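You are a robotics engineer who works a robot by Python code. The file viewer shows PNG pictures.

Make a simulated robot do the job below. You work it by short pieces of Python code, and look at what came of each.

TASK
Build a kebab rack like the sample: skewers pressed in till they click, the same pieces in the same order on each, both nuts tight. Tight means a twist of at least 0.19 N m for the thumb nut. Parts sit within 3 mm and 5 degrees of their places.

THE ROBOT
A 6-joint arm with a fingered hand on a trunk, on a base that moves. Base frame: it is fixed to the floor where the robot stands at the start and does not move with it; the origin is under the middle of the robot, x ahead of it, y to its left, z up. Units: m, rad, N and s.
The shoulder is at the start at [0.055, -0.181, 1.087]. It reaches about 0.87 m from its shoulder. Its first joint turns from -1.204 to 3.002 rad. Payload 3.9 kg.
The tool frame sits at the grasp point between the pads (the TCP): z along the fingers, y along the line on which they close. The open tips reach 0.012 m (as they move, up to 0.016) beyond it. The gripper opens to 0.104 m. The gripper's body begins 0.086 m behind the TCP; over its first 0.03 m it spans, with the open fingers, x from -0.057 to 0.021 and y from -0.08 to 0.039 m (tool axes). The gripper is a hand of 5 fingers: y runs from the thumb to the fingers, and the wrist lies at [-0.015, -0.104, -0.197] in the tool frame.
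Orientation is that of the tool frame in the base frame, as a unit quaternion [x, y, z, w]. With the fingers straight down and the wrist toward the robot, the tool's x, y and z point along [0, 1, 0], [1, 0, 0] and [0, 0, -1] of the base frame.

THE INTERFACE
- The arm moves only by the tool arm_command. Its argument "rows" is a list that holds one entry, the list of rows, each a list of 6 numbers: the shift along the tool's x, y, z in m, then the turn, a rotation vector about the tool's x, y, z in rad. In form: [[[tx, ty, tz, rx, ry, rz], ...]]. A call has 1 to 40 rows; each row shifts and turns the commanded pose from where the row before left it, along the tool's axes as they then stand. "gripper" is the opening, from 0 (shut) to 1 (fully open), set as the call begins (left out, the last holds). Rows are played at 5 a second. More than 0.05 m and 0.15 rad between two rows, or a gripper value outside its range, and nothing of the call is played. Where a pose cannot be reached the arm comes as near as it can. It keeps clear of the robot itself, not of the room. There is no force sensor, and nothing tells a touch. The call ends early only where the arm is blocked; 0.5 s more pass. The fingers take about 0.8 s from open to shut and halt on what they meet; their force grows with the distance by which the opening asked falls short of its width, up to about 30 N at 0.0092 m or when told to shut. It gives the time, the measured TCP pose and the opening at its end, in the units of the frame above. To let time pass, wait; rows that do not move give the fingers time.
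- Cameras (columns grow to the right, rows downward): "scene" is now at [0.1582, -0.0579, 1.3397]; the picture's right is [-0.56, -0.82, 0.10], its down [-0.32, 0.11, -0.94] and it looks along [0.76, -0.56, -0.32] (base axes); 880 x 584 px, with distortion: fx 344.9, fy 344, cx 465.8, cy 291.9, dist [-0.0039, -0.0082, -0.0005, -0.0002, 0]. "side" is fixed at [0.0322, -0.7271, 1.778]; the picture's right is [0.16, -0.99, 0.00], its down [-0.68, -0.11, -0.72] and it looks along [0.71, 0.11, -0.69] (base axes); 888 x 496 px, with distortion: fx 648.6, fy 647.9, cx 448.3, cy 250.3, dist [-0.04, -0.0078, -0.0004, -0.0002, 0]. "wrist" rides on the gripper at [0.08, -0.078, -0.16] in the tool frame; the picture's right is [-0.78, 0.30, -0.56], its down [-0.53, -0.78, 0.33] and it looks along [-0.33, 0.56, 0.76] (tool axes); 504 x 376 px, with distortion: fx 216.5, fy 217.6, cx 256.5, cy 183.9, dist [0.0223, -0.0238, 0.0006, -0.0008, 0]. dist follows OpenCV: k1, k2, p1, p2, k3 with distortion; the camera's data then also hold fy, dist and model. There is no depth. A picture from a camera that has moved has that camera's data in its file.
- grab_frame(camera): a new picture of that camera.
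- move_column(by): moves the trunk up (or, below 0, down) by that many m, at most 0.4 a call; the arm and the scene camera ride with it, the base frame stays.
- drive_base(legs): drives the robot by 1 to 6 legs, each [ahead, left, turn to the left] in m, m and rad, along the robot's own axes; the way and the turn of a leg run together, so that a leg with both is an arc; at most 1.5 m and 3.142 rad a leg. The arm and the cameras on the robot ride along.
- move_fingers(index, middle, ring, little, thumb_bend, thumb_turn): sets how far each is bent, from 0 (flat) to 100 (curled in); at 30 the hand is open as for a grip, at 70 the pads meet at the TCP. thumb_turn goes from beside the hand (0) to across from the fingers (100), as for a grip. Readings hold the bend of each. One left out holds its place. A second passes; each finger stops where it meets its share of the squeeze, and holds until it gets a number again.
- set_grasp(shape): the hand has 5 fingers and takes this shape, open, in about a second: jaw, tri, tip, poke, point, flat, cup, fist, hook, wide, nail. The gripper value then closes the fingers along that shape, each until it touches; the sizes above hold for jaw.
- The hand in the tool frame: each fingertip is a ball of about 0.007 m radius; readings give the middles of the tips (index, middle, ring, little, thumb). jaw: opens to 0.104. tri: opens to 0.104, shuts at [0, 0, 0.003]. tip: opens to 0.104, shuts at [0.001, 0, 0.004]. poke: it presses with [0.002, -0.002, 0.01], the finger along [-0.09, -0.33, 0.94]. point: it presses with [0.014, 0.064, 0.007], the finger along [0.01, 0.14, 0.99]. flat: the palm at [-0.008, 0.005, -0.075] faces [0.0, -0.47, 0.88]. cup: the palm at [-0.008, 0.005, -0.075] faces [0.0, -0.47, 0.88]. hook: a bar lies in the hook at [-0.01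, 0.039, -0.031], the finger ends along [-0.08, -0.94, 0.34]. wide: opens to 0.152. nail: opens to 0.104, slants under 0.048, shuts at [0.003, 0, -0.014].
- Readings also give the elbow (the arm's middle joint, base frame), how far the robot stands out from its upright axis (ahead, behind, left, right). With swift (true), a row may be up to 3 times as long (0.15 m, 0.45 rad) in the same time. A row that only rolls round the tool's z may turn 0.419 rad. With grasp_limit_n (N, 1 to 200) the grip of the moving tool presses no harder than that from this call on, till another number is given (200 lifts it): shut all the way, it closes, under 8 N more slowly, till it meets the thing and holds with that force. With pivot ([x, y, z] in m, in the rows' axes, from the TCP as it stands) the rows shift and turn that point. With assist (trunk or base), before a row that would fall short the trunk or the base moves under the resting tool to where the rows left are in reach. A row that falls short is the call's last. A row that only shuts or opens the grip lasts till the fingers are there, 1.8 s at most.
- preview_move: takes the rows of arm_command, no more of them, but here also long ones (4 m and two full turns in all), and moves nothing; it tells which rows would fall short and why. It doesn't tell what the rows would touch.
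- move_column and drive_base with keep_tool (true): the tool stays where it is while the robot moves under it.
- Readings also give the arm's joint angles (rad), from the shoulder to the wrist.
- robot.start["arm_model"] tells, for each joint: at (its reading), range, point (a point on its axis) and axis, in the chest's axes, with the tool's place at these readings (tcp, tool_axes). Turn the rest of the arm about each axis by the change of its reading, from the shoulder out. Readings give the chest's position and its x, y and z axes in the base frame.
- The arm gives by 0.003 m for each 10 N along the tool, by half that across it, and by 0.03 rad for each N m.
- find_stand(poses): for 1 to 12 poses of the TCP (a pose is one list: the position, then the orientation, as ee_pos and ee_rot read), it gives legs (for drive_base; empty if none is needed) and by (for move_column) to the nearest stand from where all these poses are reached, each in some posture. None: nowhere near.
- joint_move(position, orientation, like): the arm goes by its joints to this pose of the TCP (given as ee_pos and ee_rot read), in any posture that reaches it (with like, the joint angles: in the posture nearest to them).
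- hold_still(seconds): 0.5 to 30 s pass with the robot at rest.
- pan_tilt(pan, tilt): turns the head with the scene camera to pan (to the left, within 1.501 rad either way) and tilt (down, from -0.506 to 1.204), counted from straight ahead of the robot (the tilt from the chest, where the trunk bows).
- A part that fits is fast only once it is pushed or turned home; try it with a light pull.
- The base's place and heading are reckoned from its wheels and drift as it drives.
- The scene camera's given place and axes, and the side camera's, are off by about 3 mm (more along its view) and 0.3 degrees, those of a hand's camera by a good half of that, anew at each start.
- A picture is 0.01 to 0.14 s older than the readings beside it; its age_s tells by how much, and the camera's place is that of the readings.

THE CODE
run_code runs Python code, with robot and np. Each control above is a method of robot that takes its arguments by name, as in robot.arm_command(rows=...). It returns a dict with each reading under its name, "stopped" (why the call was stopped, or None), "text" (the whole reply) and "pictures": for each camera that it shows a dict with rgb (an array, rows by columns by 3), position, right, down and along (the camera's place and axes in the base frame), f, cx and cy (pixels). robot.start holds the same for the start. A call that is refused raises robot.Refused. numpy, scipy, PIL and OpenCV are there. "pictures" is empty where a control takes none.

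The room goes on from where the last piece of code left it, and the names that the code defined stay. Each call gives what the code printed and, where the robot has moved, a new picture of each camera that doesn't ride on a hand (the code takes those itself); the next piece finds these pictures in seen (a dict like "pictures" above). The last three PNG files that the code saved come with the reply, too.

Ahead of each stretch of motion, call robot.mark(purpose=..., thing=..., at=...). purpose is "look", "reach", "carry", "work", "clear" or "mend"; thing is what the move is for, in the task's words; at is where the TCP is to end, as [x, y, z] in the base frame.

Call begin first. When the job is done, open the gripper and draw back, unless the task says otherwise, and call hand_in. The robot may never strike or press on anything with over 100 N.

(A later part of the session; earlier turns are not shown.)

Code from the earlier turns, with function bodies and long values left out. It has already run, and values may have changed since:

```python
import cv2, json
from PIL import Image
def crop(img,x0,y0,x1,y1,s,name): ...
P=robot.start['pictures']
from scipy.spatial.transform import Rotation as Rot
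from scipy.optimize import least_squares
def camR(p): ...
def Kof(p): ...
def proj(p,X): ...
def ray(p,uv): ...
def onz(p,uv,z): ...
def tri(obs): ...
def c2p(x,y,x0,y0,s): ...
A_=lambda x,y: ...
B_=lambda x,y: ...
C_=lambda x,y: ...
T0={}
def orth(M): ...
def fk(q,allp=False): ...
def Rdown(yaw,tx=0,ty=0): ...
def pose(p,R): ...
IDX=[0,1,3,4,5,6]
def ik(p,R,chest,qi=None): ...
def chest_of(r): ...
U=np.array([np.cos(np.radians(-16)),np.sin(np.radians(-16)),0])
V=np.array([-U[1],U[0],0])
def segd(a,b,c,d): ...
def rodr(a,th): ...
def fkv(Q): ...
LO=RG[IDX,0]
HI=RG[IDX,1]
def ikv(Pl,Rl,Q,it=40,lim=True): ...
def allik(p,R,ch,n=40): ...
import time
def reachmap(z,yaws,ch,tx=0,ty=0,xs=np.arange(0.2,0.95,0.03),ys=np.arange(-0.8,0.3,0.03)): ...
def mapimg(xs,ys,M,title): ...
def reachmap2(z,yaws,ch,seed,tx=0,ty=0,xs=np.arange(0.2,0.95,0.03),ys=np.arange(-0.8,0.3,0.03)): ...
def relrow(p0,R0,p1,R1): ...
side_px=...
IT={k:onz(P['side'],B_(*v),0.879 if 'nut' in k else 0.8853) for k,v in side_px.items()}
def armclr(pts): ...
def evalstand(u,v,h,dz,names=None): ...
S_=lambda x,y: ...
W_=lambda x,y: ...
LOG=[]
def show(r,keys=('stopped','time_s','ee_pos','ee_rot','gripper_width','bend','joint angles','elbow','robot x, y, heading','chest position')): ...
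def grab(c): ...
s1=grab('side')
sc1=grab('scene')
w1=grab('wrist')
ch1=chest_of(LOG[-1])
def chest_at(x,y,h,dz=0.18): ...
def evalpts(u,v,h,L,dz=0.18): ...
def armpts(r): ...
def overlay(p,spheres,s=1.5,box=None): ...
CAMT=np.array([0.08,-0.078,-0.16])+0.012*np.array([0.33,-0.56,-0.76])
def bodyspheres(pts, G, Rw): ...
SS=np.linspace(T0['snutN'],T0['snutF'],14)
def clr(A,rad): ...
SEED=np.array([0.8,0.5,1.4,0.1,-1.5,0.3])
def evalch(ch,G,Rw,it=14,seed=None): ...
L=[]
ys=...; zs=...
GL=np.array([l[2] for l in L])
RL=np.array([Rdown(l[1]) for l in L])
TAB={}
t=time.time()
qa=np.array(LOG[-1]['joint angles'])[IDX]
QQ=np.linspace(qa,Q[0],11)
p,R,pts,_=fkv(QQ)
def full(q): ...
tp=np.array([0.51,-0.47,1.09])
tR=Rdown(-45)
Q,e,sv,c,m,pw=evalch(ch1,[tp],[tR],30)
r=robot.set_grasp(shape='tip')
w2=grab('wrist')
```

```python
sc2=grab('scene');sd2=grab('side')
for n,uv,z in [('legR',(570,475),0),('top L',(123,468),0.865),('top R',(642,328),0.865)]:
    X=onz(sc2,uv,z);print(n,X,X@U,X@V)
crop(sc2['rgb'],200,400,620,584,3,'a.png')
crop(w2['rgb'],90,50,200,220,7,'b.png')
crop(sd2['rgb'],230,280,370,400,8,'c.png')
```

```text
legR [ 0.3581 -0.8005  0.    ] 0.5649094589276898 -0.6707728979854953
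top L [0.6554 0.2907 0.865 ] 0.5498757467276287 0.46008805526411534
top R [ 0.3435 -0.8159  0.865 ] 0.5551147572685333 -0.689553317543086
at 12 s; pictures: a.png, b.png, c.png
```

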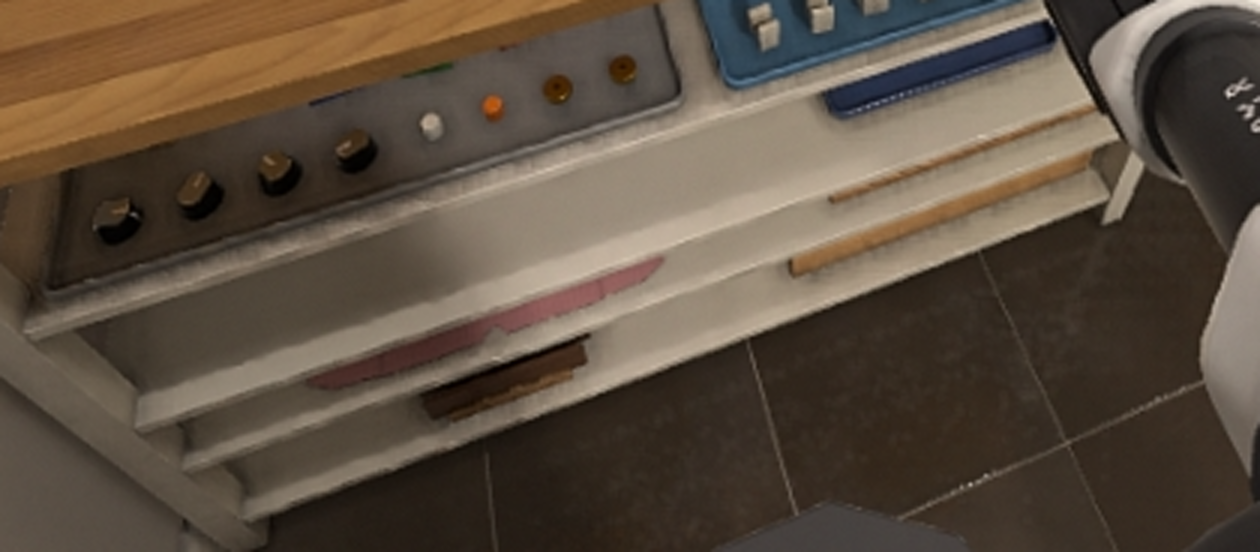

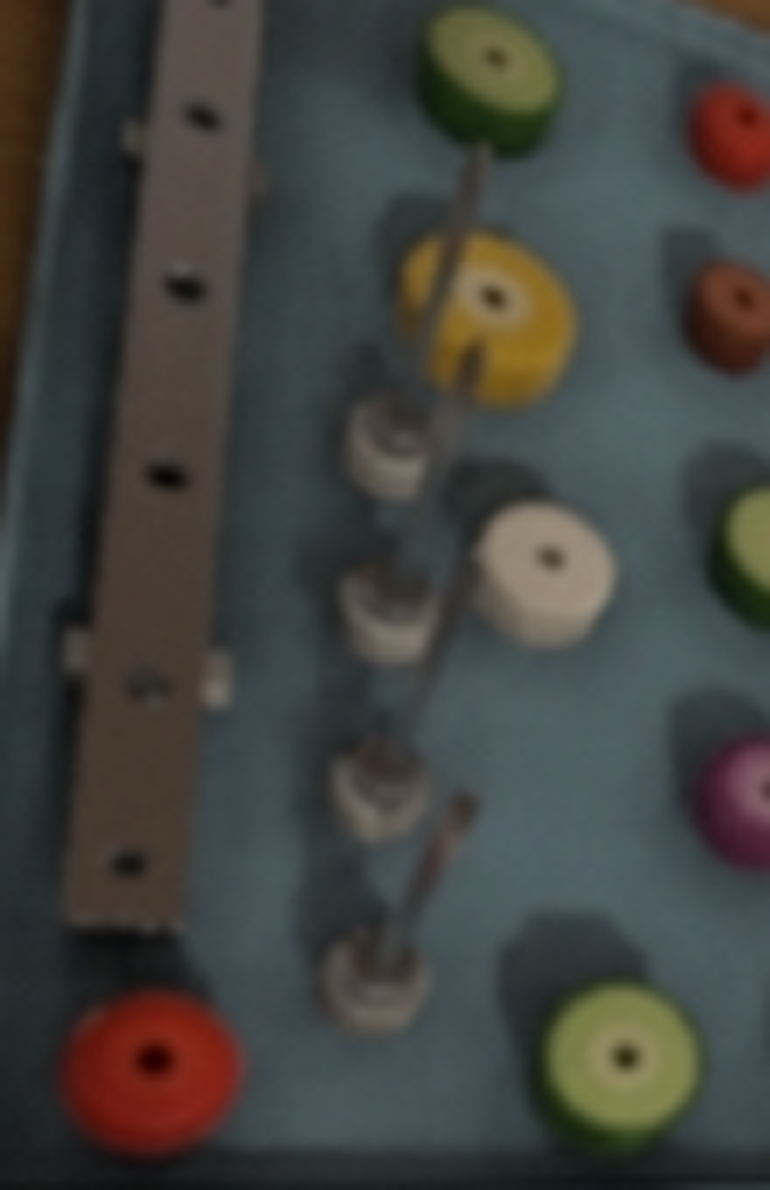

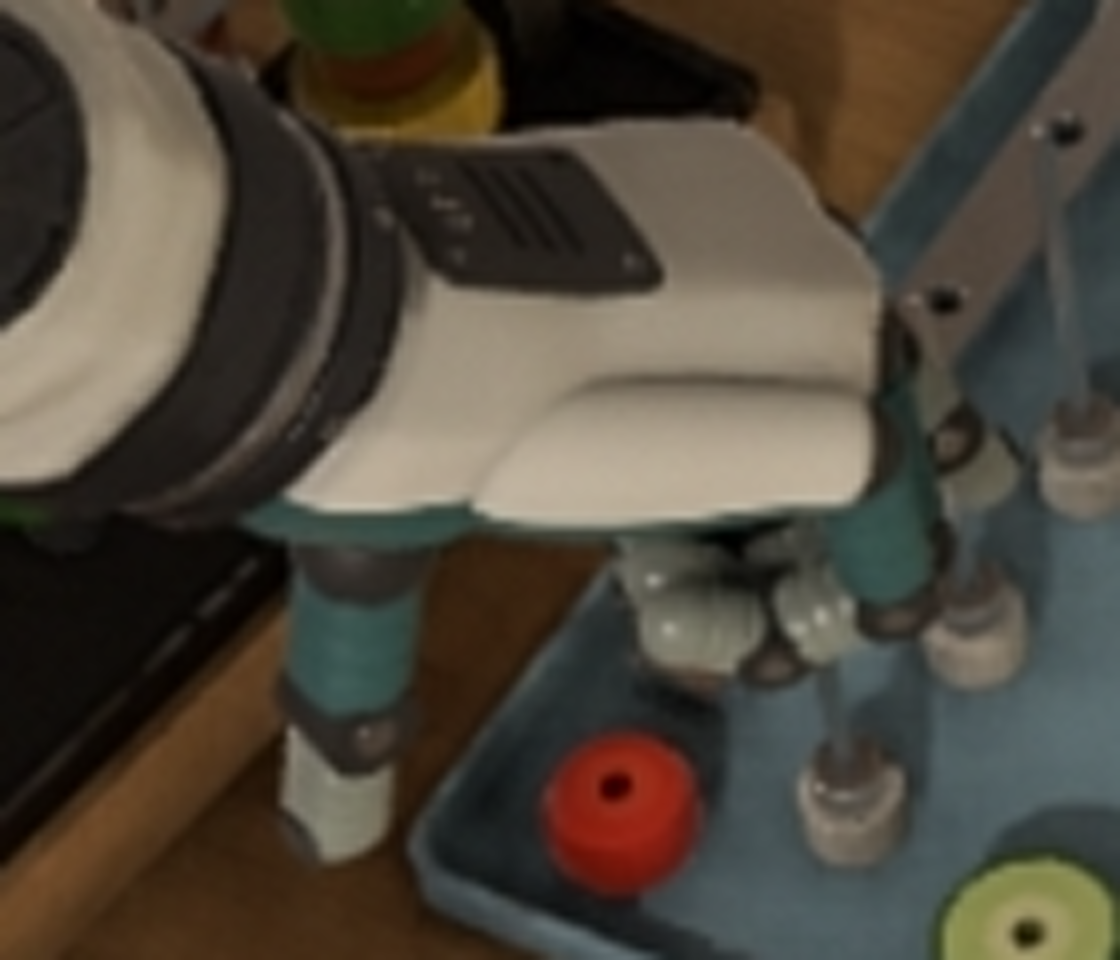

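```python
ST={'r':LOG[-1]}
def upd(r):
    LOG.append(r);ST['r']=r
    if r.get('stopped'): print('STOPPED:',r['stopped'])
    return r
def odo(): return np.array(ST['r']['robot x, y, heading'],float)
def meas(r=None):
    r=r or ST['r'];return np.array(r['ee_pos'],float),Rot.from_quat(r['ee_rot']).as_matrix()
def R2(a): return np.array([[np.cos(a),-np.sin(a)],[np.sin(a),np.cos(a)]])
def leg(frm,to):
    th=to[2]-frm[2];d=R2(-frm[2])@(np.array(to[:2])-frm[:2])
    if abs(th)>1e-6:
        Vm=np.array([[np.sin(th),-(1-np.cos(th))],[1-np.cos(th),np.sin(th)]])/th;d=np.linalg.solve(Vm,d)
    return [float(d[0]),float(d[1]),float(th)]
def stand(u,v,h):
    b=u*U+v*V;return np.array([b[0],b[1],np.radians(h-16)])
SHOTS=[]
def shot(c,tag=''):
    r=robot.grab_frame(camera=c);p=r['pictures'][c]
    p['cam']=c;p['tag']=tag;p['epoch']=ST.get('epoch',0);p['read']={k:v for k,v in ST['r'].items() if k not in('pictures','text')};p['i']=len(SHOTS);SHOTS.append(p);return p
for c,p in (('side',s1),('scene',P['scene']),('scene',sc1),('scene',sc2),('wrist',P['wrist']),('wrist',w1),('wrist',w2)):
    p['cam']=c;p['epoch']=0;p['tag']='start';p['i']=len(SHOTS);SHOTS.append(p)
tgt=stand(0.258,0.025,27);lg=leg(odo(),tgt);print(tgt,lg)
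robot.mark(purpose='reach',thing='skewer',at=[0.85,-0.41,1.09])
r=upd(robot.drive_base(legs=[lg]));ST['epoch']=1;print(r['text'])
w=shot('wrist');sc=shot('scene');crop(w['rgb'],0,0,504,376,2.5,'a.png')
```

```text
[ 0.2549 -0.0471  0.192 ] [0.2518091562904525, -0.07407919673910075, 0.19398621771937624]
time_s: 14.7
ee_pos: [0.8502, -0.407, 1.0907]
ee_rot: [0.881, 0.474, 0.001, 0.0]
gripper_width: 0.102
shape: tip
bend: [31.0, 93.0, 95.0, 96.0, 30.0, 97.0]
fingertips: [[0.0, 0.0573, 0.003], [-0.0087, -0.0042, -0.0465], [-0.0245, -0.0083, -0.0549], [-0.0373, -0.0078, -0.0618], [-0.0005, -0.06, 0.0022]]
joint angles: [0.66, 0.564, 0.0, 1.74, 0.12, -1.874, 0.627]
elbow: [0.5313, -0.357, 1.0685]
trunk travel left (down, up): [-0.38, 0.077]
robot x, y, heading: [0.2558, -0.0456, 0.199]
stands out: [0.561, 0.307, 0.284, 0.53]
chest position: [0.2354, -0.0585, 1.2764]
chest axes: [[0.9795, 0.2005, -0.0181], [-0.2005, 0.9797, 0.0034], [0.0184, 0.0003, 0.9998]]
head pan, tilt: [-0.606, 0.649]
at 15 s; pictures: scene, side, a.png
```

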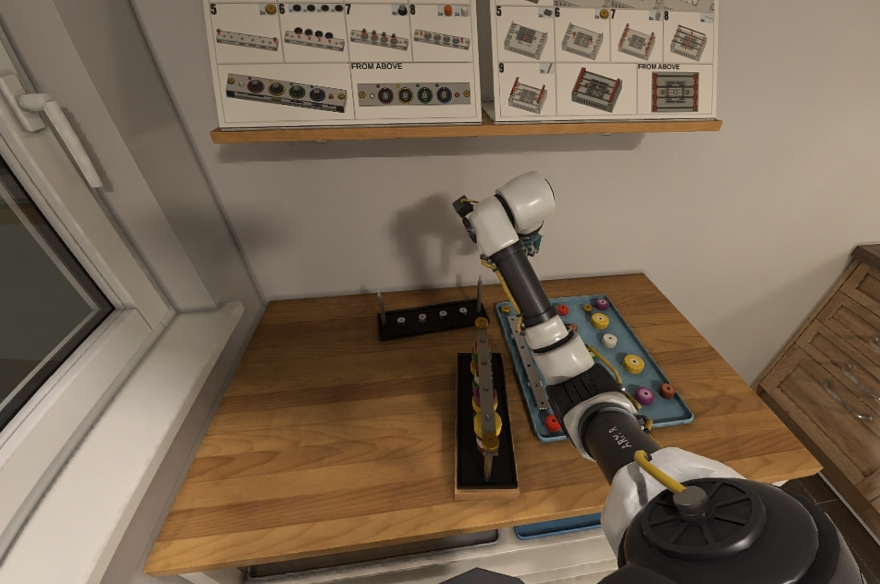

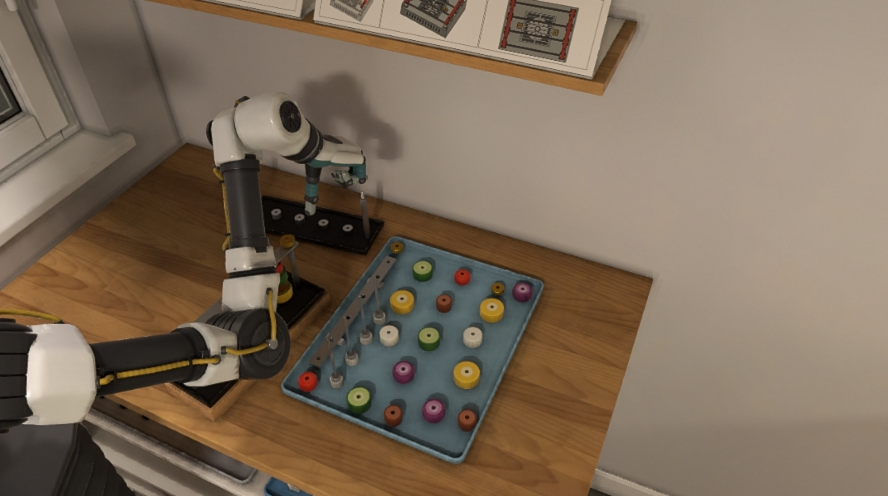

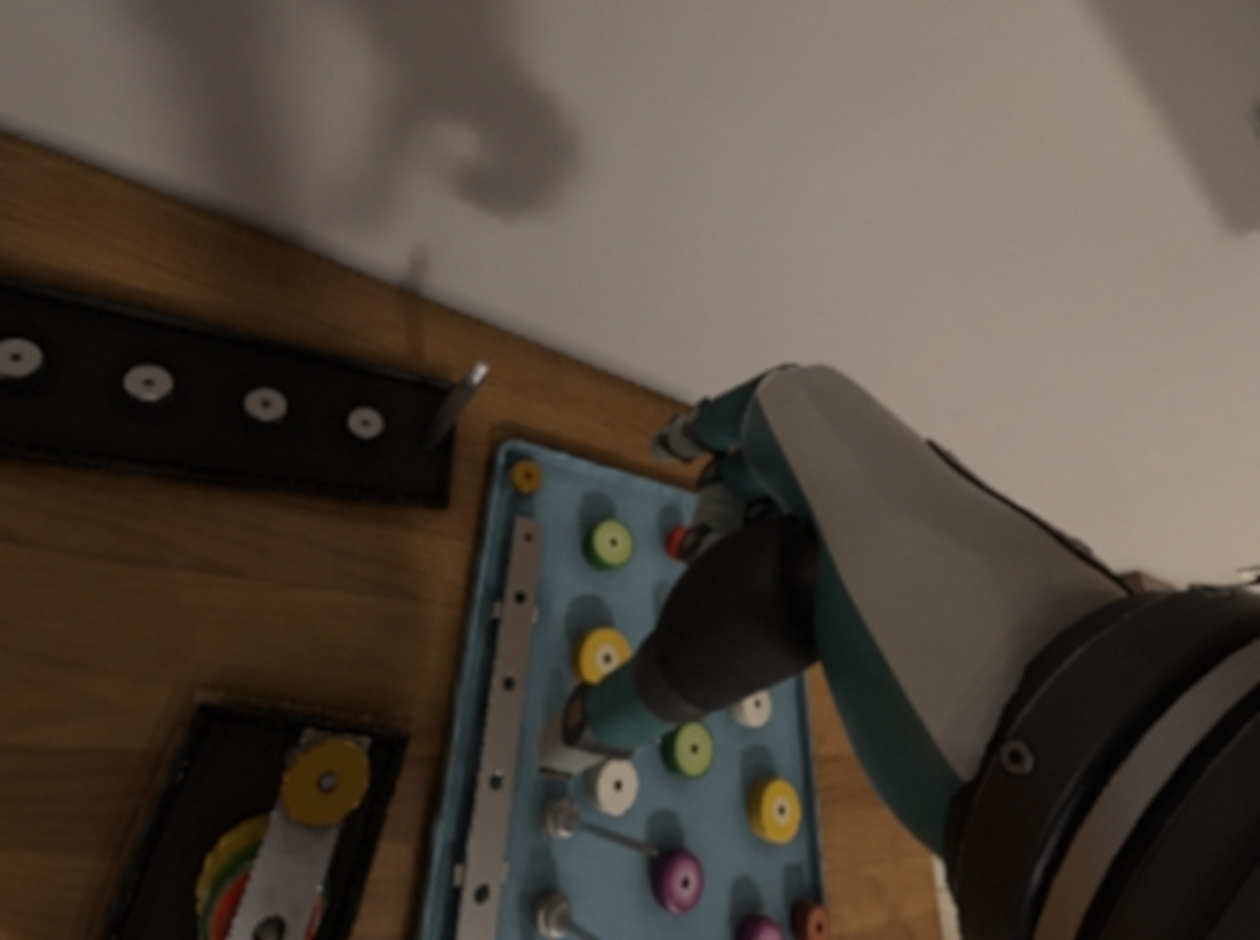

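```python
FE={k:IT[k].copy() for k in side_px}
for k in ('sock1','sock2','sock3','sock4','bar1','bar3','bar4','bar5','bar6'): FE[k]=T0[k].copy()
def lum(img): return img.astype(float).max(2)
def findhole(p,uv,rpx,search=3,bright=False):
    g=lum(p['rgb']);H,W=g.shape
    if not(6<uv[0]<W-7 and 6<uv[1]<H-7): return None
    if bright: g=255-g
    s=max(0.8,rpx*0.6)
    x0,y0=int(round(uv[0])),int(round(uv[1]))
    m=int(search+4*s+6);xa,ya=max(0,x0-m),max(0,y0-m);sub=g[ya:y0+m+1,xa:x0+m+1]
    dog=(cv2.GaussianBlur(sub,(0,0),s*1.7)-cv2.GaussianBlur(sub,(0,0),s*0.7))/(cv2.GaussianBlur(sub,(0,0),s*1.7)+15)
    yy,xx=np.mgrid[:sub.shape[0],:sub.shape[1]]
    dog=np.where(np.hypot(xx+xa-uv[0],yy+ya-uv[1])<=search,dog,-9)
    j,i=np.unravel_index(dog.argmax(),dog.shape)
    rr=max(2.3,rpx*1.0+1.3)
    mk=np.hypot(xx-i,yy-j)<=rr;X=xx[mk]-i;Y=yy[mk]-j;G=sub[mk]
    def f(a): return (a[3]+a[4]*X+a[5]*Y-a[2]*np.exp(-.5*(((X-a[0])/a[6])**2+((Y-a[1])/a[7])**2)))-G
    def ff(a): return np.r_[f(a),a[4]*2,a[5]*2,(a[6]-s)*8,(a[7]-s)*8]
    so=least_squares(ff,[0,0,G.max()-G.min()+1,G.max(),0,0,s,s],max_nfev=40);a=so.x
    if np.hypot(a[0],a[1])>1.5 or a[2]<0.15*a[3] or a[2]<12: return None
    return np.array([i+xa+a[0],j+ya+a[1]]),a[2]/a[3],np.sqrt(np.mean(f(a)**2))/a[2]
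CAL={c:np.zeros(6) for c in('side','scene','wrist')};EP={0:np.zeros(3)};SN={}
PIV=np.array([0.25,-0.05,0])
def epT(e):  # odom -> world
    Rz=Rot.from_rotvec([0,0,e[2]]).as_matrix();return Rz,PIV-Rz@PIV+np.array([e[0],e[1],0])
def corr(p,cal=None,ep=None,sn=None):
    cal=CAL[p['cam']] if cal is None else cal
    sn=SN.get(p['i'],np.zeros(6)) if sn is None else sn
    R=camR(p);pos=np.array(p['position'],float)+R.T@cal[3:];R=Rot.from_rotvec(cal[:3]).as_matrix()@R
    if p['cam']!='side':
        ep=EP.get(p['epoch'],EP[max(EP)]) if ep is None else ep
        R=R@Rot.from_rotvec(sn[:3]).as_matrix().T;pos=pos+sn[3:]
        Rz,t=epT(ep);pos=Rz@pos+t;R=R@Rz.T
    q=dict(p);q['position']=pos;q['right'],q['down'],q['along']=R;return q
OBS={}
def detect(p,names=None,search=3,rad=0.0027):
    q=corr(p);out={}
    for k in (names or FE):
        X=FE[k];dep=(X-q['position'])@q['along']
        if dep<0.05: continue
        uv=proj(q,X)[0];h=findhole(p,uv,rad*p['f']/dep,search)
        if h is not None and h[2]<0.2: out[k]=h[0]
    return out
def viz(p,obs,box,s,name,pred=True):
    x0,y0,x1,y1=box;im=cv2.resize(p['rgb'][y0:y1,x0:x1],None,fx=s,fy=s,interpolation=cv2.INTER_CUBIC)
    im=(np.clip(im/255.,0,1)**0.75*255).astype(np.uint8).copy()
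    tz=lambda uv:tuple(int(round(a*16)) for a in ((uv[0]-x0+.5)*s-.5,(uv[1]-y0+.5)*s-.5))
    for k,uv in obs.items(): cv2.circle(im,tz(uv),16*6,(0,255,0),1,cv2.LINE_AA,4)
    if pred:
        q=corr(p)
        for k,X in FE.items():
            if (X-q['position'])@q['along']>0.05: cv2.circle(im,tz(proj(q,X)[0]),24,(255,0,255),-1,cv2.LINE_AA,4)
    if name: Image.fromarray(im).save(name)
    return im
for p in SHOTS:
    OBS[p['i']]=detect(p,search=3 if p['epoch']==0 else 4);q=corr(p)
    print(p['i'],p['cam'],len(OBS[p['i']]),{k:tuple((uv-proj(q,FE[k])[0]).round(1).tolist()) for k,uv in OBS[p['i']].items()})
viz(SHOTS[6],OBS[6],(0,0,290,240),4,'a.png');viz(SHOTS[7],OBS[7],(0,120,340,376),4,'b.png');viz(SHOTS[8],OBS[8],(370,270,700,450),4,'c.png')
```

```text
0 side 27 {'nutA': (-0.1, -0.0), 'nutB': (-0.0, 0.0), 'redN': (-0.2, 0.0), 'greenN': (-0.2, 0.3), 'brownN': (-0.1, -0.0), 'purpleN': (-0.1, 0.0), 'brownR': (-0.0, -0.1), 'purpleM': (-0.1, -0.1), 'yellowN': (-0.1, 0.1), 'whiteL': (-0.2, -0.3), 'greenM': (-0.2, -0.1), 'whiteR': (0.0, -0.1), 'yellowL': (-0.2, -0.2), 'brownF': (-0.0, -0.1), 'yellowF': (-0.1, 0.0), 'greenF': (-0.1, -0.1), 'redF': (-0.1, -0.1), 'purpleF': (-0.2, 0.1), 'sock1': (-0.1, 0.6), 'sock2': (0.2, 0.5), 'sock3': (0.1, 0.4), 'sock4': (0.2, 0.2), 'bar1': (0.1, 0.5), 'bar3': (0.2, 0.5), 'bar4': (-0.0, 0.7), 'bar5': (-0.1, 0.6), 'bar6': (0.2, 0.6)}
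1 scene 26 {'nutA': (0.0, -0.4), 'nutB': (0.5, 0.3), 'redN': (-0.7, -0.1), 'greenN': (-0.5, 0.0), 'brownN': (-0.2, 0.3), 'purpleN': (-0.2, 0.3), 'brownR': (0.4, 0.6), 'purpleM': (-0.1, -0.1), 'yellowN': (0.1, 0.2), 'whiteL': (-0.3, -0.3), 'greenM': (0.2, 0.1), 'whiteR': (1.6, -0.5), 'yellowL': (-1.7, -1.5), 'brownF': (0.3, -0.4), 'yellowF': (1.3, 1.9), 'greenF': (-0.1, -0.2), 'redF': (0.1, -0.5), 'purpleF': (1.7, -0.6), 'sock1': (-2.2, 2.8), 'sock3': (-1.6, -3.6), 'sock4': (0.0, -3.3), 'bar1': (-0.2, -0.5), 'bar3': (-0.0, -0.2), 'bar4': (-0.2, -0.2), 'bar5': (-0.2, -0.2), 'bar6': (-0.1, 0.3)}
2 scene 23 {'nutA': (-0.7, -0.3), 'nutB': (-0.3, 0.3), 'redN': (-1.1, -0.1), 'greenN': (-0.7, 0.2), 'brownN': (-0.6, 0.2), 'purpleN': (-0.6, 0.3), 'brownR': (-0.5, 0.4), 'purpleM': (-0.7, 0.1), 'yellowN': (-0.4, 0.3), 'whiteL': (-0.9, -0.2), 'greenM': (-0.2, -0.0), 'whiteR': (-0.3, 0.1), 'yellowL': (-0.5, -0.3), 'brownF': (-0.4, 0.0), 'yellowF': (0.1, -0.0), 'greenF': (-0.5, -0.2), 'redF': (-0.2, -0.3), 'sock2': (-1.2, 3.0), 'bar1': (-0.7, -0.1), 'bar3': (-0.5, -0.2), 'bar4': (-0.7, -0.0), 'bar5': (-0.6, -0.1), 'bar6': (-0.5, 0.2)}
3 scene 14 {'redN': (-0.3, -0.4), 'greenN': (0.1, -0.0), 'brownN': (-0.2, 0.0), 'brownR': (0.1, 1.8), 'purpleM': (0.2, -0.1), 'whiteL': (1.6, 3.0), 'greenM': (0.0, -0.1), 'whiteR': (1.2, 1.9), 'brownF': (0.3, -0.2), 'sock4': (-0.3, 2.2), 'bar1': (-0.1, -0.6), 'bar3': (0.4, -0.7), 'bar4': (0.3, -0.4), 'bar6': (0.3, -0.1)}
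4 wrist 14 {'nutA': (-1.3, -0.7), 'redN': (-2.1, -0.1), 'greenN': (-2.0, 0.5), 'brownR': (-3.4, -0.5), 'purpleM': (-3.3, 0.3), 'whiteL': (-0.2, 2.0), 'greenF': (1.9, -0.2), 'redF': (0.7, -2.7), 'sock4': (3.1, 1.9), 'bar1': (-1.9, 0.3), 'bar3': (-1.8, 0.2), 'bar4': (-1.9, 0.4), 'bar5': (-2.0, 0.3), 'bar6': (0.7, -2.7)}
5 wrist 13 {'greenN': (-1.7, 1.1), 'yellowN': (-1.3, 0.6), 'whiteL': (-1.5, 1.0), 'greenM': (1.8, -2.0), 'yellowL': (2.1, 2.6), 'yellowF': (-2.4, 1.6), 'redF': (3.2, -1.3), 'purpleF': (1.1, 1.0), 'bar1': (-1.5, 1.2), 'bar3': (-1.9, 1.2), 'bar4': (-1.8, 1.0), 'bar5': (-1.6, 1.3), 'bar6': (0.7, -2.0)}
6 wrist 22 {'nutA': (-2.0, 1.8), 'nutB': (-1.8, 1.7), 'redN': (-3.6, 1.7), 'greenN': (-2.7, 1.8), 'brownN': (-2.5, 1.6), 'purpleN': (-2.4, 1.4), 'brownR': (-2.2, 1.6), 'purpleM': (-2.4, 1.5), 'yellowN': (-2.1, 1.7), 'whiteL': (-2.4, 1.4), 'greenM': (-2.2, 1.5), 'whiteR': (-1.9, 1.6), 'yellowL': (-2.3, 1.4), 'brownF': (-1.9, 1.7), 'yellowF': (-1.7, 2.0), 'greenF': (-1.9, 1.7), 'redF': (-1.7, 1.7), 'bar1': (-2.6, 2.1), 'bar3': (-2.2, 2.1), 'bar4': (-2.1, 2.3), 'bar5': (-1.9, 2.2), 'bar6': (-1.6, 2.5)}
7 wrist 17 {'nutA': (-2.7, 0.9), 'purpleM': (-2.9, 0.3), 'yellowN': (-2.8, 0.5), 'whiteL': (-2.9, 0.2), 'greenM': (-2.9, 0.5), 'whiteR': (-2.6, 0.6), 'yellowL': (-2.7, 0.5), 'greenF': (-2.5, 0.9), 'redF': (1.4, 0.4), 'sock1': (-1.7, 1.9), 'sock2': (-2.1, 1.7), 'sock3': (-2.3, 1.3), 'sock4': (-2.6, 1.0), 'bar3': (-2.7, 1.5), 'bar4': (-3.1, 1.2), 'bar5': (-2.9, 1.2), 'bar6': (-3.1, 1.2)}
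8 scene 20 {'nutA': (-0.2, 4.6), 'nutB': (-0.2, 0.2), 'redN': (-1.1, -0.7), 'purpleN': (-0.8, -0.3), 'brownR': (-0.7, -0.1), 'yellowN': (-0.4, -0.1), 'greenM': (-0.4, -1.2), 'whiteR': (-0.5, -0.4), 'brownF': (-4.1, -2.1), 'yellowF': (-0.3, -0.0), 'redF': (-0.5, -0.2), 'purpleF': (0.1, 0.1), 'sock1': (-0.9, 3.1), 'sock3': (0.0, 3.0), 'sock4': (-1.5, 3.5), 'bar1': (-0.7, -0.4), 'bar3': (-0.5, -0.3), 'bar4': (-0.5, -0.3), 'bar5': (-1.0, 0.1), 'bar6': (-0.7, 0.0)}
at 15 s; pictures: a.png, b.png, c.png
```

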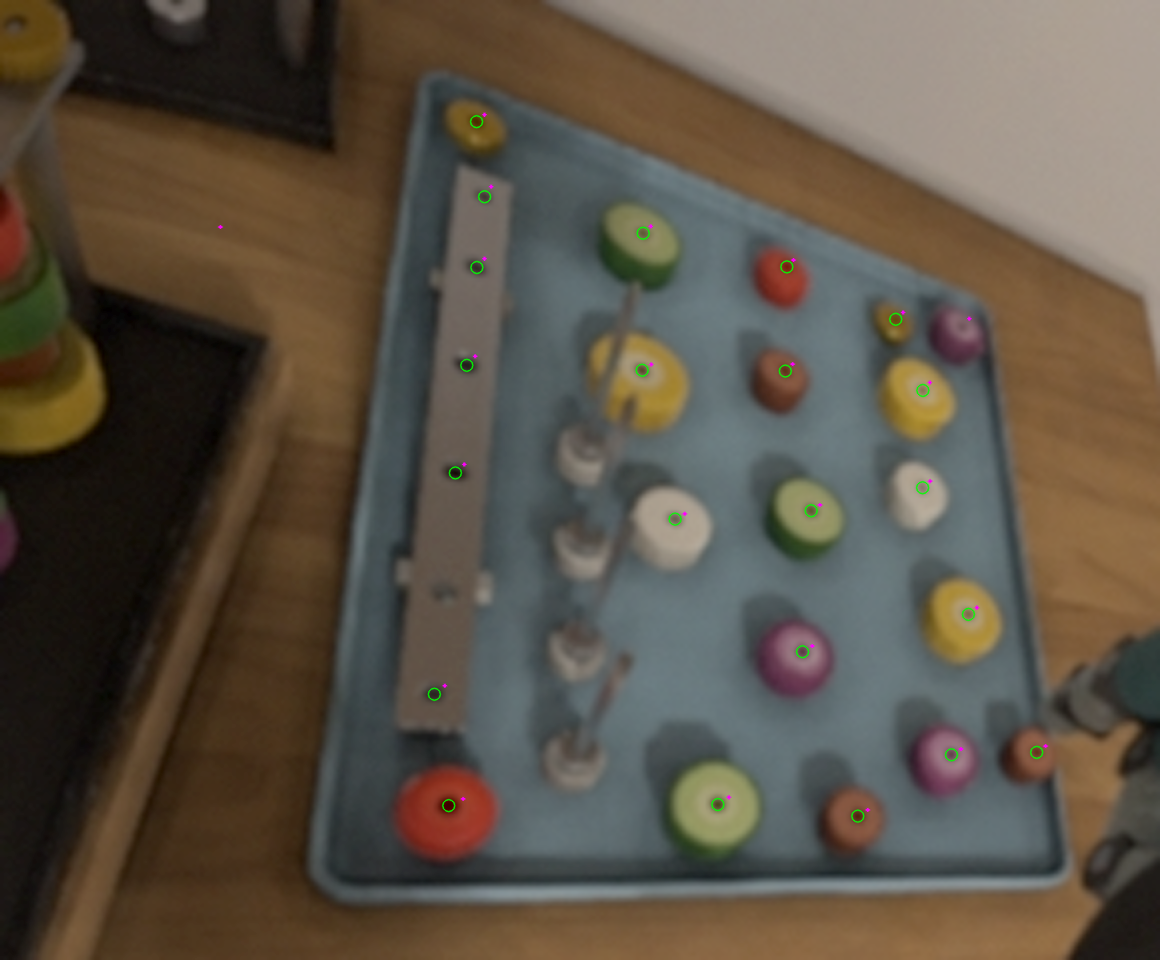

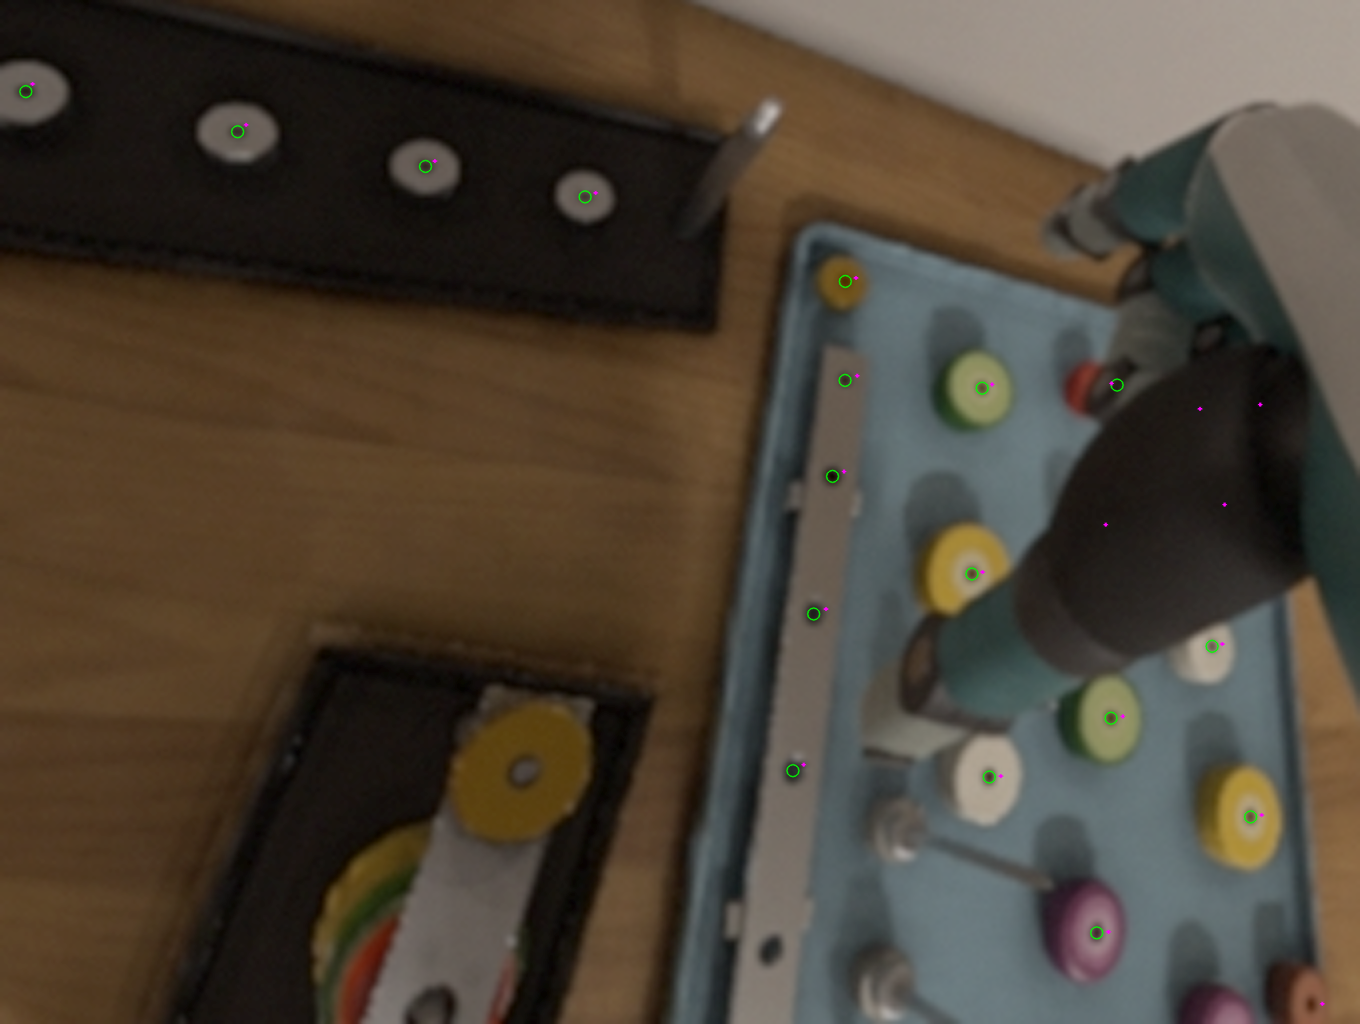

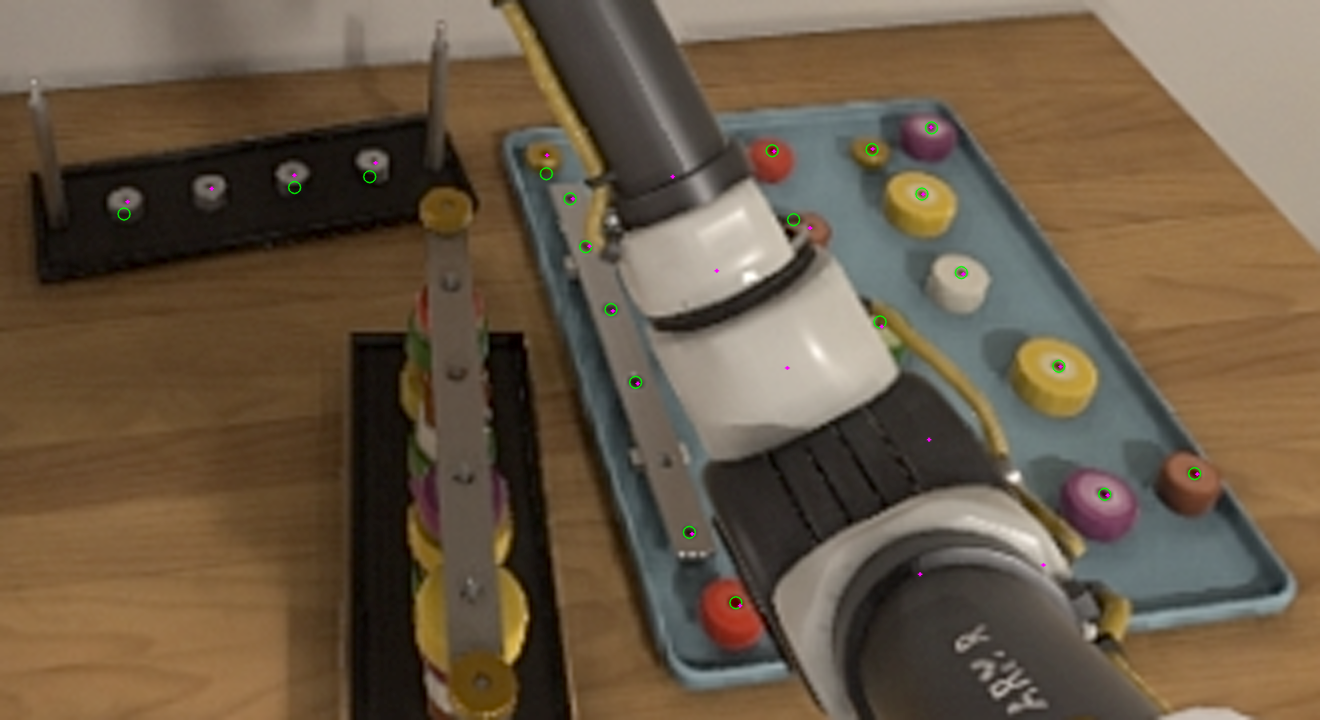

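```python
from scipy.sparse import lil_matrix
PIECES=[k for k in side_px if 'nut' not in k]
def bundle(ids,verbose=True,freecal=True,fixed=(),extra=None):
    names=[k for k in FE if k not in fixed and any(k in OBS[i] for i in ids)]
    eps=sorted({SHOTS[i]['epoch'] for i in ids if SHOTS[i]['cam']!='side'}-{0});sh=[i for i in ids if SHOTS[i]['cam']!='side']
    for e in eps: EP.setdefault(e,EP[max(k for k in EP if k<e)].copy())
    cams=list(CAL) if freecal else []
    off={};x0=[]
    def add(key,val): off[key]=len(x0);x0.extend(list(val))
    for k in names: add(k,FE[k])
    for c in cams: add(('c',c),CAL[c])
    for e in eps: add(('e',e),EP[e])
    for i in sh: add(('s',i),SN.get(i,np.zeros(6)))
    x0=np.array(x0)
    g=lambda x,key,n,d:(x[off[key]:off[key]+n] if key in off else d)
    groups=[[k for k in PIECES if k in names],[k for k in names if k.startswith('bar')],[k for k in names if k.startswith('sock')],[k for k in ('nutA','nutB') if k in names]]
    def res(x,sp=None):
        out=[];n=0
        def put(r,keys):
            nonlocal n
            r=np.ravel(r);out.append(r)
            if sp is not None:
                for key,m in keys:
                    if key in off: sp.append((n,n+len(r),off[key],off[key]+m))
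            n+=len(r)
        F=lambda k:g(x,k,3,FE[k])
        for i in ids:
            p=SHOTS[i];ks=list(OBS[i])
            if ks:
                q=corr(p,g(x,('c',p['cam']),6,CAL[p['cam']]),g(x,('e',p['epoch']),3,EP.get(p['epoch'],np.zeros(3))),g(x,('s',i),6,np.zeros(6)))
                e=(proj(q,[F(k) for k in ks])-np.array([OBS[i][k] for k in ks]))/SIG[p['cam']]
                m=np.linalg.norm(e,axis=1,keepdims=True)+1e-9;e=e/m*np.sqrt(4*np.log1p(m*m/4))
                for k,ee in zip(ks,e): put(ee,[(k,3),(('c',p['cam']),6),(('e',p['epoch']),3),(('s',i),6)])
            if i in sh: put(g(x,('s',i),6,0)/np.r_[[0.0015]*3,[0.0005]*3],[(('s',i),6)])
        for c in cams:
            s=0.6 if c=='wrist' else 1;put(g(x,('c',c),6,0)/np.array([.004,.004,.004,.0025,.0025,.004])/s,[(('c',c),6)])
        for e in eps: put((g(x,('e',e),3,0)-g(x,('e',e-1),3,EP.get(e-1,np.zeros(3))))/np.array([.004,.004,.01]),[(('e',e),3),(('e',e-1),3)])
        for G in groups:
            for a,b in zip(G,G[1:]): put([(F(a)[2]-F(b)[2])/0.0003],[(a,3),(b,3)])
        for k in names: put((F(k)-FE[k])/0.05,[(k,3)])
        if extra: extra(F,put)
        return np.concatenate(out)
    sp=[];r0=res(x0,sp);S=lil_matrix((len(r0),len(x0)))
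    for a,b,c,d in sp: S[a:b,c:d]=1
    from scipy.optimize._numdiff import approx_derivative,group_columns
    S=S.tocsr();grp=group_columns(S)
    jac=lambda x:approx_derivative(res,x,method='2-point',abs_step=1e-7,sparsity=(S,grp)).toarray()
    so=least_squares(res,x0,jac=jac,x_scale=1e-3,max_nfev=40);x=so.x
    for k in names: FE[k]=g(x,k,3,0).copy()
    for c in cams: CAL[c]=g(x,('c',c),6,0).copy()
    for e in eps: EP[e]=g(x,('e',e),3,0).copy()
    for i in sh: SN[i]=g(x,('s',i),6,0).copy()
    cov=np.sqrt(np.diag(np.linalg.inv(so.jac.T@so.jac)))
    if verbose:
        for c in cams: print(c,CAL[c]*1e3,'+-',g(cov,('c',c),6,0)*1e3)
        for e in eps: print('ep',e,EP[e]*1e3,'+-',g(cov,('e',e),3,0)*1e3)
        for i in ids:
            if OBS[i]:
                q=corr(SHOTS[i]);e={k:np.linalg.norm(proj(q,FE[k])[0]-uv) for k,uv in OBS[i].items()}
                print(i,SHOTS[i]['cam'],len(e),'med',np.median(list(e.values())).round(2),(SN.get(i,np.zeros(6))*1e3).round(1),[k for k in e if e[k]>0.7])
    return {k:g(cov,k,3,0) for k in names}
SIG={'side':0.15,'scene':0.2,'wrist':0.2}
def prune(i,th=0.8):
    q=corr(SHOTS[i]);OBS[i]={k:uv for k,uv in OBS[i].items() if np.linalg.norm(proj(q,FE[k])[0]-uv)<th}
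for i in (1,2,3,8):
    for k in ('sock1','sock2','sock3','sock4'): OBS[i].pop(k,None)
t=time.time();bundle(range(9),False)
for p in SHOTS: OBS[p['i']]=detect(p,search=1.3);prune(p['i'],1.0)
cv=bundle(range(9));print(time.time()-t)
for k in FE: print(k,FE[k],cv[k]*1e3)
```

```text
side [ 2.2292  1.6722 -4.5432  0.6061 -0.094   1.0089] +- [1.5027 1.6651 1.5479 1.7453 1.7589 2.1036]
scene [ 0.4536  0.5738  4.3433 -0.7168  3.4718  1.4662] +- [1.5449 1.712  1.4147 1.3899 1.4429 1.6839]
wrist [-0.4314 -1.4829  0.2551  1.4443 -0.9713 -0.8228] +- [1.4271 1.3862 1.5251 1.1368 1.0536 1.4048]
ep 1 [-0.3505  1.1469 -1.9663] +- [1.2726 1.0607 1.4197]
0 side 27 med 0.06 [0. 0. 0. 0. 0. 0.] []
1 scene 19 med 0.17 [-0.3  0.2  0.9  0.1 -0.  -0. ] []
2 scene 22 med 0.11 [ 0.3  0.1 -0.  -0.   0.1 -0. ] []
3 scene 10 med 0.17 [-0.7  0.4  0.5  0.   0.   0. ] []
4 wrist 8 med 0.14 [-0.   1.6 -1.3 -0.1 -0.1 -0.3] ['nutA']
5 wrist 8 med 0.25 [ 0.8 -1.6  0.4  0.2  0.2  0.1] ['yellowF']
6 wrist 22 med 0.08 [-0.7  0.7  0.8 -0.2 -0.2 -0. ] []
7 wrist 15 med 0.07 [-0.4 -0.2  0.1  0.1  0.1  0.4] []
8 scene 18 med 0.16 [ 0.2 -0.2 -1.  -0.1 -0.1 -0.2] ['greenM']
22.126556634902954
nutA [ 0.9516 -0.4743  0.876 ] [2.1819 1.5154 2.1745]
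nutB [ 0.8692 -0.6865  0.876 ] [2.0144 1.631  2.1793]
redN [ 0.6104 -0.3958  0.8835] [1.3658 1.1651 1.9809]
greenN [ 0.5889 -0.4892  0.8835] [1.3212 1.1604 1.9796]
brownN [ 0.569  -0.5502  0.8833] [1.2952 1.1934 1.9846]
purpleN [ 0.5877 -0.6123  0.8832] [1.3507 1.2738 1.9953]
brownR [ 0.5786 -0.6674  0.8832] [1.3591 1.3468 2.0058]
purpleM [ 0.6538 -0.5496  0.8832] [1.4523 1.2521 2.0156]
yellowN [ 0.6648 -0.6551  0.8831] [1.5083 1.3839 2.0316]
whiteL [ 0.7266 -0.5084  0.8832] [1.5992 1.2857 2.038 ]
greenM [ 0.7306 -0.5795  0.8831] [1.6196 1.3472 2.049 ]
whiteR [ 0.7455 -0.6549  0.8831] [1.6767 1.4539 2.0623]
yellowL [ 0.8079 -0.5151  0.8831] [1.7906 1.3731 2.0745]
brownF [ 0.8163 -0.5923  0.8831] [1.8341 1.4472 2.0916]
yellowF [ 0.8129 -0.6813  0.883 ] [1.8538 1.5595 2.1056]
greenF [ 0.893  -0.5376  0.883 ] [2.014  1.479  2.1152]
redF [ 0.888  -0.616   0.8831] [2.0296 1.551  2.1317]
purpleF [ 0.8656 -0.7332  0.8832] [2.0455 1.6975 2.1488]
sock1 [ 1.0148 -0.1961  0.8774] [2.537  1.811  2.3508]
sock2 [ 1.006  -0.2516  0.8774] [2.4202 1.7028 2.3317]
sock3 [ 0.9973 -0.3066  0.8775] [2.3704 1.6269 2.3155]
sock4 [ 0.9882 -0.3618  0.8775] [2.3307 1.5801 2.3104]
bar1 [ 0.6565 -0.4004  0.8774] [1.4524 1.2062 2.0398]
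bar3 [ 0.7527 -0.4265  0.8774] [1.6594 1.2944 2.0522]
bar4 [ 0.8067 -0.4412  0.8774] [1.7886 1.3465 2.076 ]
bar5 [ 0.8606 -0.456   0.8774] [1.9245 1.4083 2.0998]
bar6 [ 0.9032 -0.4675  0.8774] [2.0432 1.4578 2.1188]
at 15 s; pictures: none, as the robot has not moved
```

```python
from scipy.ndimage import map_coordinates
def basis(ax):
    ax=np.array(ax,float)/np.linalg.norm(ax);a=np.cross([0,1.,0],ax);a/=np.linalg.norm(a);return a,np.cross(ax,a),ax
def samples(q,c,ax,prims,n=28):
    # prims: ('c',z,r,which[,a0,a1]) circle; ('s',z0,z1,r) silhouette lines. returns 3D points and tangents
    _,_,ax=basis(ax);Pp=[];Tt=[]
    for pr in prims:
        zc=pr[1];v=q['position']-(c+ax*zc);v=v-ax*(v@ax);dd=np.linalg.norm(v);f=v/dd;s=np.cross(ax,f)
        if pr[0]=='c':
            a0,a1={'all':(-180,180-360/n),'front':(-80,80),'back':(100,260)}[pr[3]] if isinstance(pr[3],str) else pr[3]
            th=np.radians(np.linspace(a0,a1,max(4,int(n*abs(a1-a0)/360))))[:,None]
            Pp.append(c+ax*zc+pr[2]*(np.cos(th)*f+np.sin(th)*s));Tt.append(-np.sin(th)*f+np.cos(th)*s)
        else:
            m=pr[4] if len(pr)>4 else 8
            zz=np.linspace(pr[1],pr[2],m)[:,None];ca=min(0.9,pr[3]/dd);sa=np.sqrt(1-ca*ca)
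            for sg in(1,-1): Pp.append(c+ax*zz+pr[3]*(ca*f+sg*sa*s));Tt.append(np.tile(ax,(m,1)))
    return np.vstack(Pp),np.vstack(Tt)
def edges(q,uv,nr,rng_):
    if '_f' not in q: q['_f']=np.sqrt(q['rgb'].astype(float)+8)*16
    t=np.arange(-rng_-1,rng_+1.01,0.25);tg=np.c_[-nr[:,1],nr[:,0]];pr=0
    for o in(-0.7,0,0.7):
        xy=uv[:,None]+nr[:,None]*t[None,:,None]+tg[:,None]*o
        pr=pr+np.stack([map_coordinates(q['_f'][...,ch],[xy[...,1],xy[...,0]],order=1,mode='nearest') for ch in range(3)],2)/3
    d=pr[:,6:]-pr[:,:-6];m=d.mean(2,keepdims=True);g=np.sqrt(3*m[...,0]**2+4*((d-m)**2).sum(2));tt=t[3:-3]
    loc=(g[:,1:-1]>=g[:,:-2])&(g[:,1:-1]>=g[:,2:]);sc=np.where(loc,g[:,1:-1]*np.exp(-.5*(tt[1:-1]/rng_)**2),0)
    j=sc.argmax(1)+1;ii=np.arange(len(j));a,b,c=g[ii,j-1],g[ii,j],g[ii,j+1]
    off=tt[j]+0.25*0.5*(a-c)/np.minimum(a-2*b+c,-1e-6)
    H,W=q['rgb'].shape[:2];ins=(uv[:,0]>2)&(uv[:,0]<W-3)&(uv[:,1]>2)&(uv[:,1]<H-3)
    w=np.where((sc.max(1)>0)&ins,np.clip((b-4)/16,0,1),0)
    if q.get('mask') is not None: w=w*(map_coordinates(q['mask'].astype(float),[uv[:,1],uv[:,0]],order=1,mode='nearest')<.3)
    return np.where(w>0,off,0),w
def efit(qs,model,x0,sig,ranges=(2.5,1.8,1.2,1.2),ret=False):
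    # model(x,q)->(points3D,tangents)
    x=np.array(x0,float);sig=np.array(sig,float);xp=x.copy()
    for rg in ranges:
        D=[]
        for q in qs:
            X,T=model(x,q);uv=proj(q,X);t2=proj(q,X+T*1e-4)-uv;t2/=np.linalg.norm(t2,axis=1)[:,None];nr=np.c_[t2[:,1],-t2[:,0]]
            off,w=edges(q,uv,nr,rg);D.append((uv+nr*off[:,None],nr,w))
        def f(y):
            r=np.concatenate([((proj(q,model(y,q)[0])-e)*nr).sum(1) for q,(e,nr,w) in zip(qs,D)]);w=np.concatenate([d[2] for d in D])
            s=0.25*rg
            return np.r_[np.sqrt(w)*np.sign(r)*s*np.sqrt(np.log1p((r/s)**2))/0.3,(y-xp)/sig]
        so=least_squares(f,x,x_scale=sig,max_nfev=25,diff_step=None);x=so.x
    sd=np.sqrt(np.diag(np.linalg.inv(so.jac.T@so.jac)))
    return (x,sd,D) if ret else (x,sd)
def draw(q,X,s=8,pad=14,box=None,gamma=0.7,both=False,col=(0,255,0)):
    uv=proj(q,X);H,W=q['rgb'].shape[:2]
    if box is None: box=(max(0,int(uv[:,0].min()-pad)),max(0,int(uv[:,1].min()-pad)),min(W,int(uv[:,0].max()+pad)),min(H,int(uv[:,1].max()+pad)))
    x0,y0,x1,y1=box;im=cv2.resize(q['rgb'][y0:y1,x0:x1],None,fx=s,fy=s,interpolation=cv2.INTER_CUBIC)
    im=((im/255.)**gamma*255).astype(np.uint8).copy();raw=im.copy()
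    for u in uv: cv2.circle(im,(int(round(((u[0]-x0+.5)*s-.5)*16)),int(round(((u[1]-y0+.5)*s-.5)*16))),20,col,-1,cv2.LINE_AA,4)
    return np.hstack([raw,im]) if both else im
def sheet(ims,name,maxw=1500):
    rows=[[]];w=0
    for im in ims:
        if w+im.shape[1]>maxw and rows[-1]: rows.append([]);w=0
        rows[-1].append(im);w+=im.shape[1]+4
    R=[]
    for row in rows:
        h=max(i.shape[0] for i in row);R.append(np.hstack([np.pad(i,((0,h-i.shape[0]+4),(0,4),(0,0))) for i in row]))
    w=max(i.shape[1] for i in R);Image.fromarray(np.vstack([np.pad(i,((0,0),(0,w-i.shape[1]),(0,0))) for i in R])).save(name)
Z=np.array([0,0,1.])
qs=[corr(SHOTS[i]) for i in (0,2,6,7)]
b7=lambda x,y:c2p(x,y,90,50,7);b45=lambda x,y:c2p(x,y,280,400,4.5)
tips={1:(b7(465,797),b45(838,349)),2:(b7(478,545),b45(805,285)),3:(b7(477,345),b45(779,226)),4:(b7(484,148),b45(752,172))}
for k,(a,b) in tips.items():
    ob=[(qs[2],a),(qs[1],b)]+([(qs[3],c2p(1052,884,0,120,4))] if k==2 else [])
    print(k,tri(ob))
def skm(x,q): return samples(q,np.array([x[0],x[1],0]),Z,[('s',0.897,0.965,0.0022,16),('s',0.867,0.877,x[2],4),('c',x[3],x[2],'front'),('c',x[4],x[2],(-110,110))])
ims=[]
for k in range(1,5):
    x,sd=efit(qs[:3] if k>2 else qs,skm,[IT[f'sk{k}'][0]-0.001,IT[f'sk{k}'][1]+0.002,0.010,0.864,0.879],[.003,.003,.001,.002,.002]);print(k,x,sd*1e3);IT[f'sk{k}']=np.r_[x[:2],0.88]
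    ims+=[draw(q,skm(x,q)[0],6,8) for q in qs[:3]]
sheet(ims,'a.png')
```

```text
1 (array([ 0.6222, -0.4417,  0.9789]), [array([0.32, 0.13]), array([-0.18,  0.  ])])
2 (array([ 0.7026, -0.4792,  0.9449]), [array([ 5.37, -5.02]), array([1.08, 0.52]), array([-7.36,  4.65])])
3 (array([ 0.7203, -0.4695,  0.9768]), [array([0.31, 0.25]), array([-0.19, -0.05])])
4 (array([ 0.7727, -0.4845,  0.9746]), [array([0.05, 0.05]), array([-0.03, -0.01])])
1 [ 0.6223 -0.4419  0.011   0.8644  0.8755] [0.1114 0.0704 0.0942 0.3404 0.3072]
2 [ 0.671  -0.455   0.0109  0.8639  0.8801] [0.0819 0.0662 0.0873 0.2798 0.3309]
3 [ 0.7186 -0.4682  0.0109  0.8646  0.8801] [0.1544 0.0781 0.1047 0.3496 0.406 ]
4 [ 0.7671 -0.4813  0.0106  0.8638  0.8809] [0.1698 0.0763 0.1197 0.3349 0.3704]
at 15 s; pictures: a.png
```

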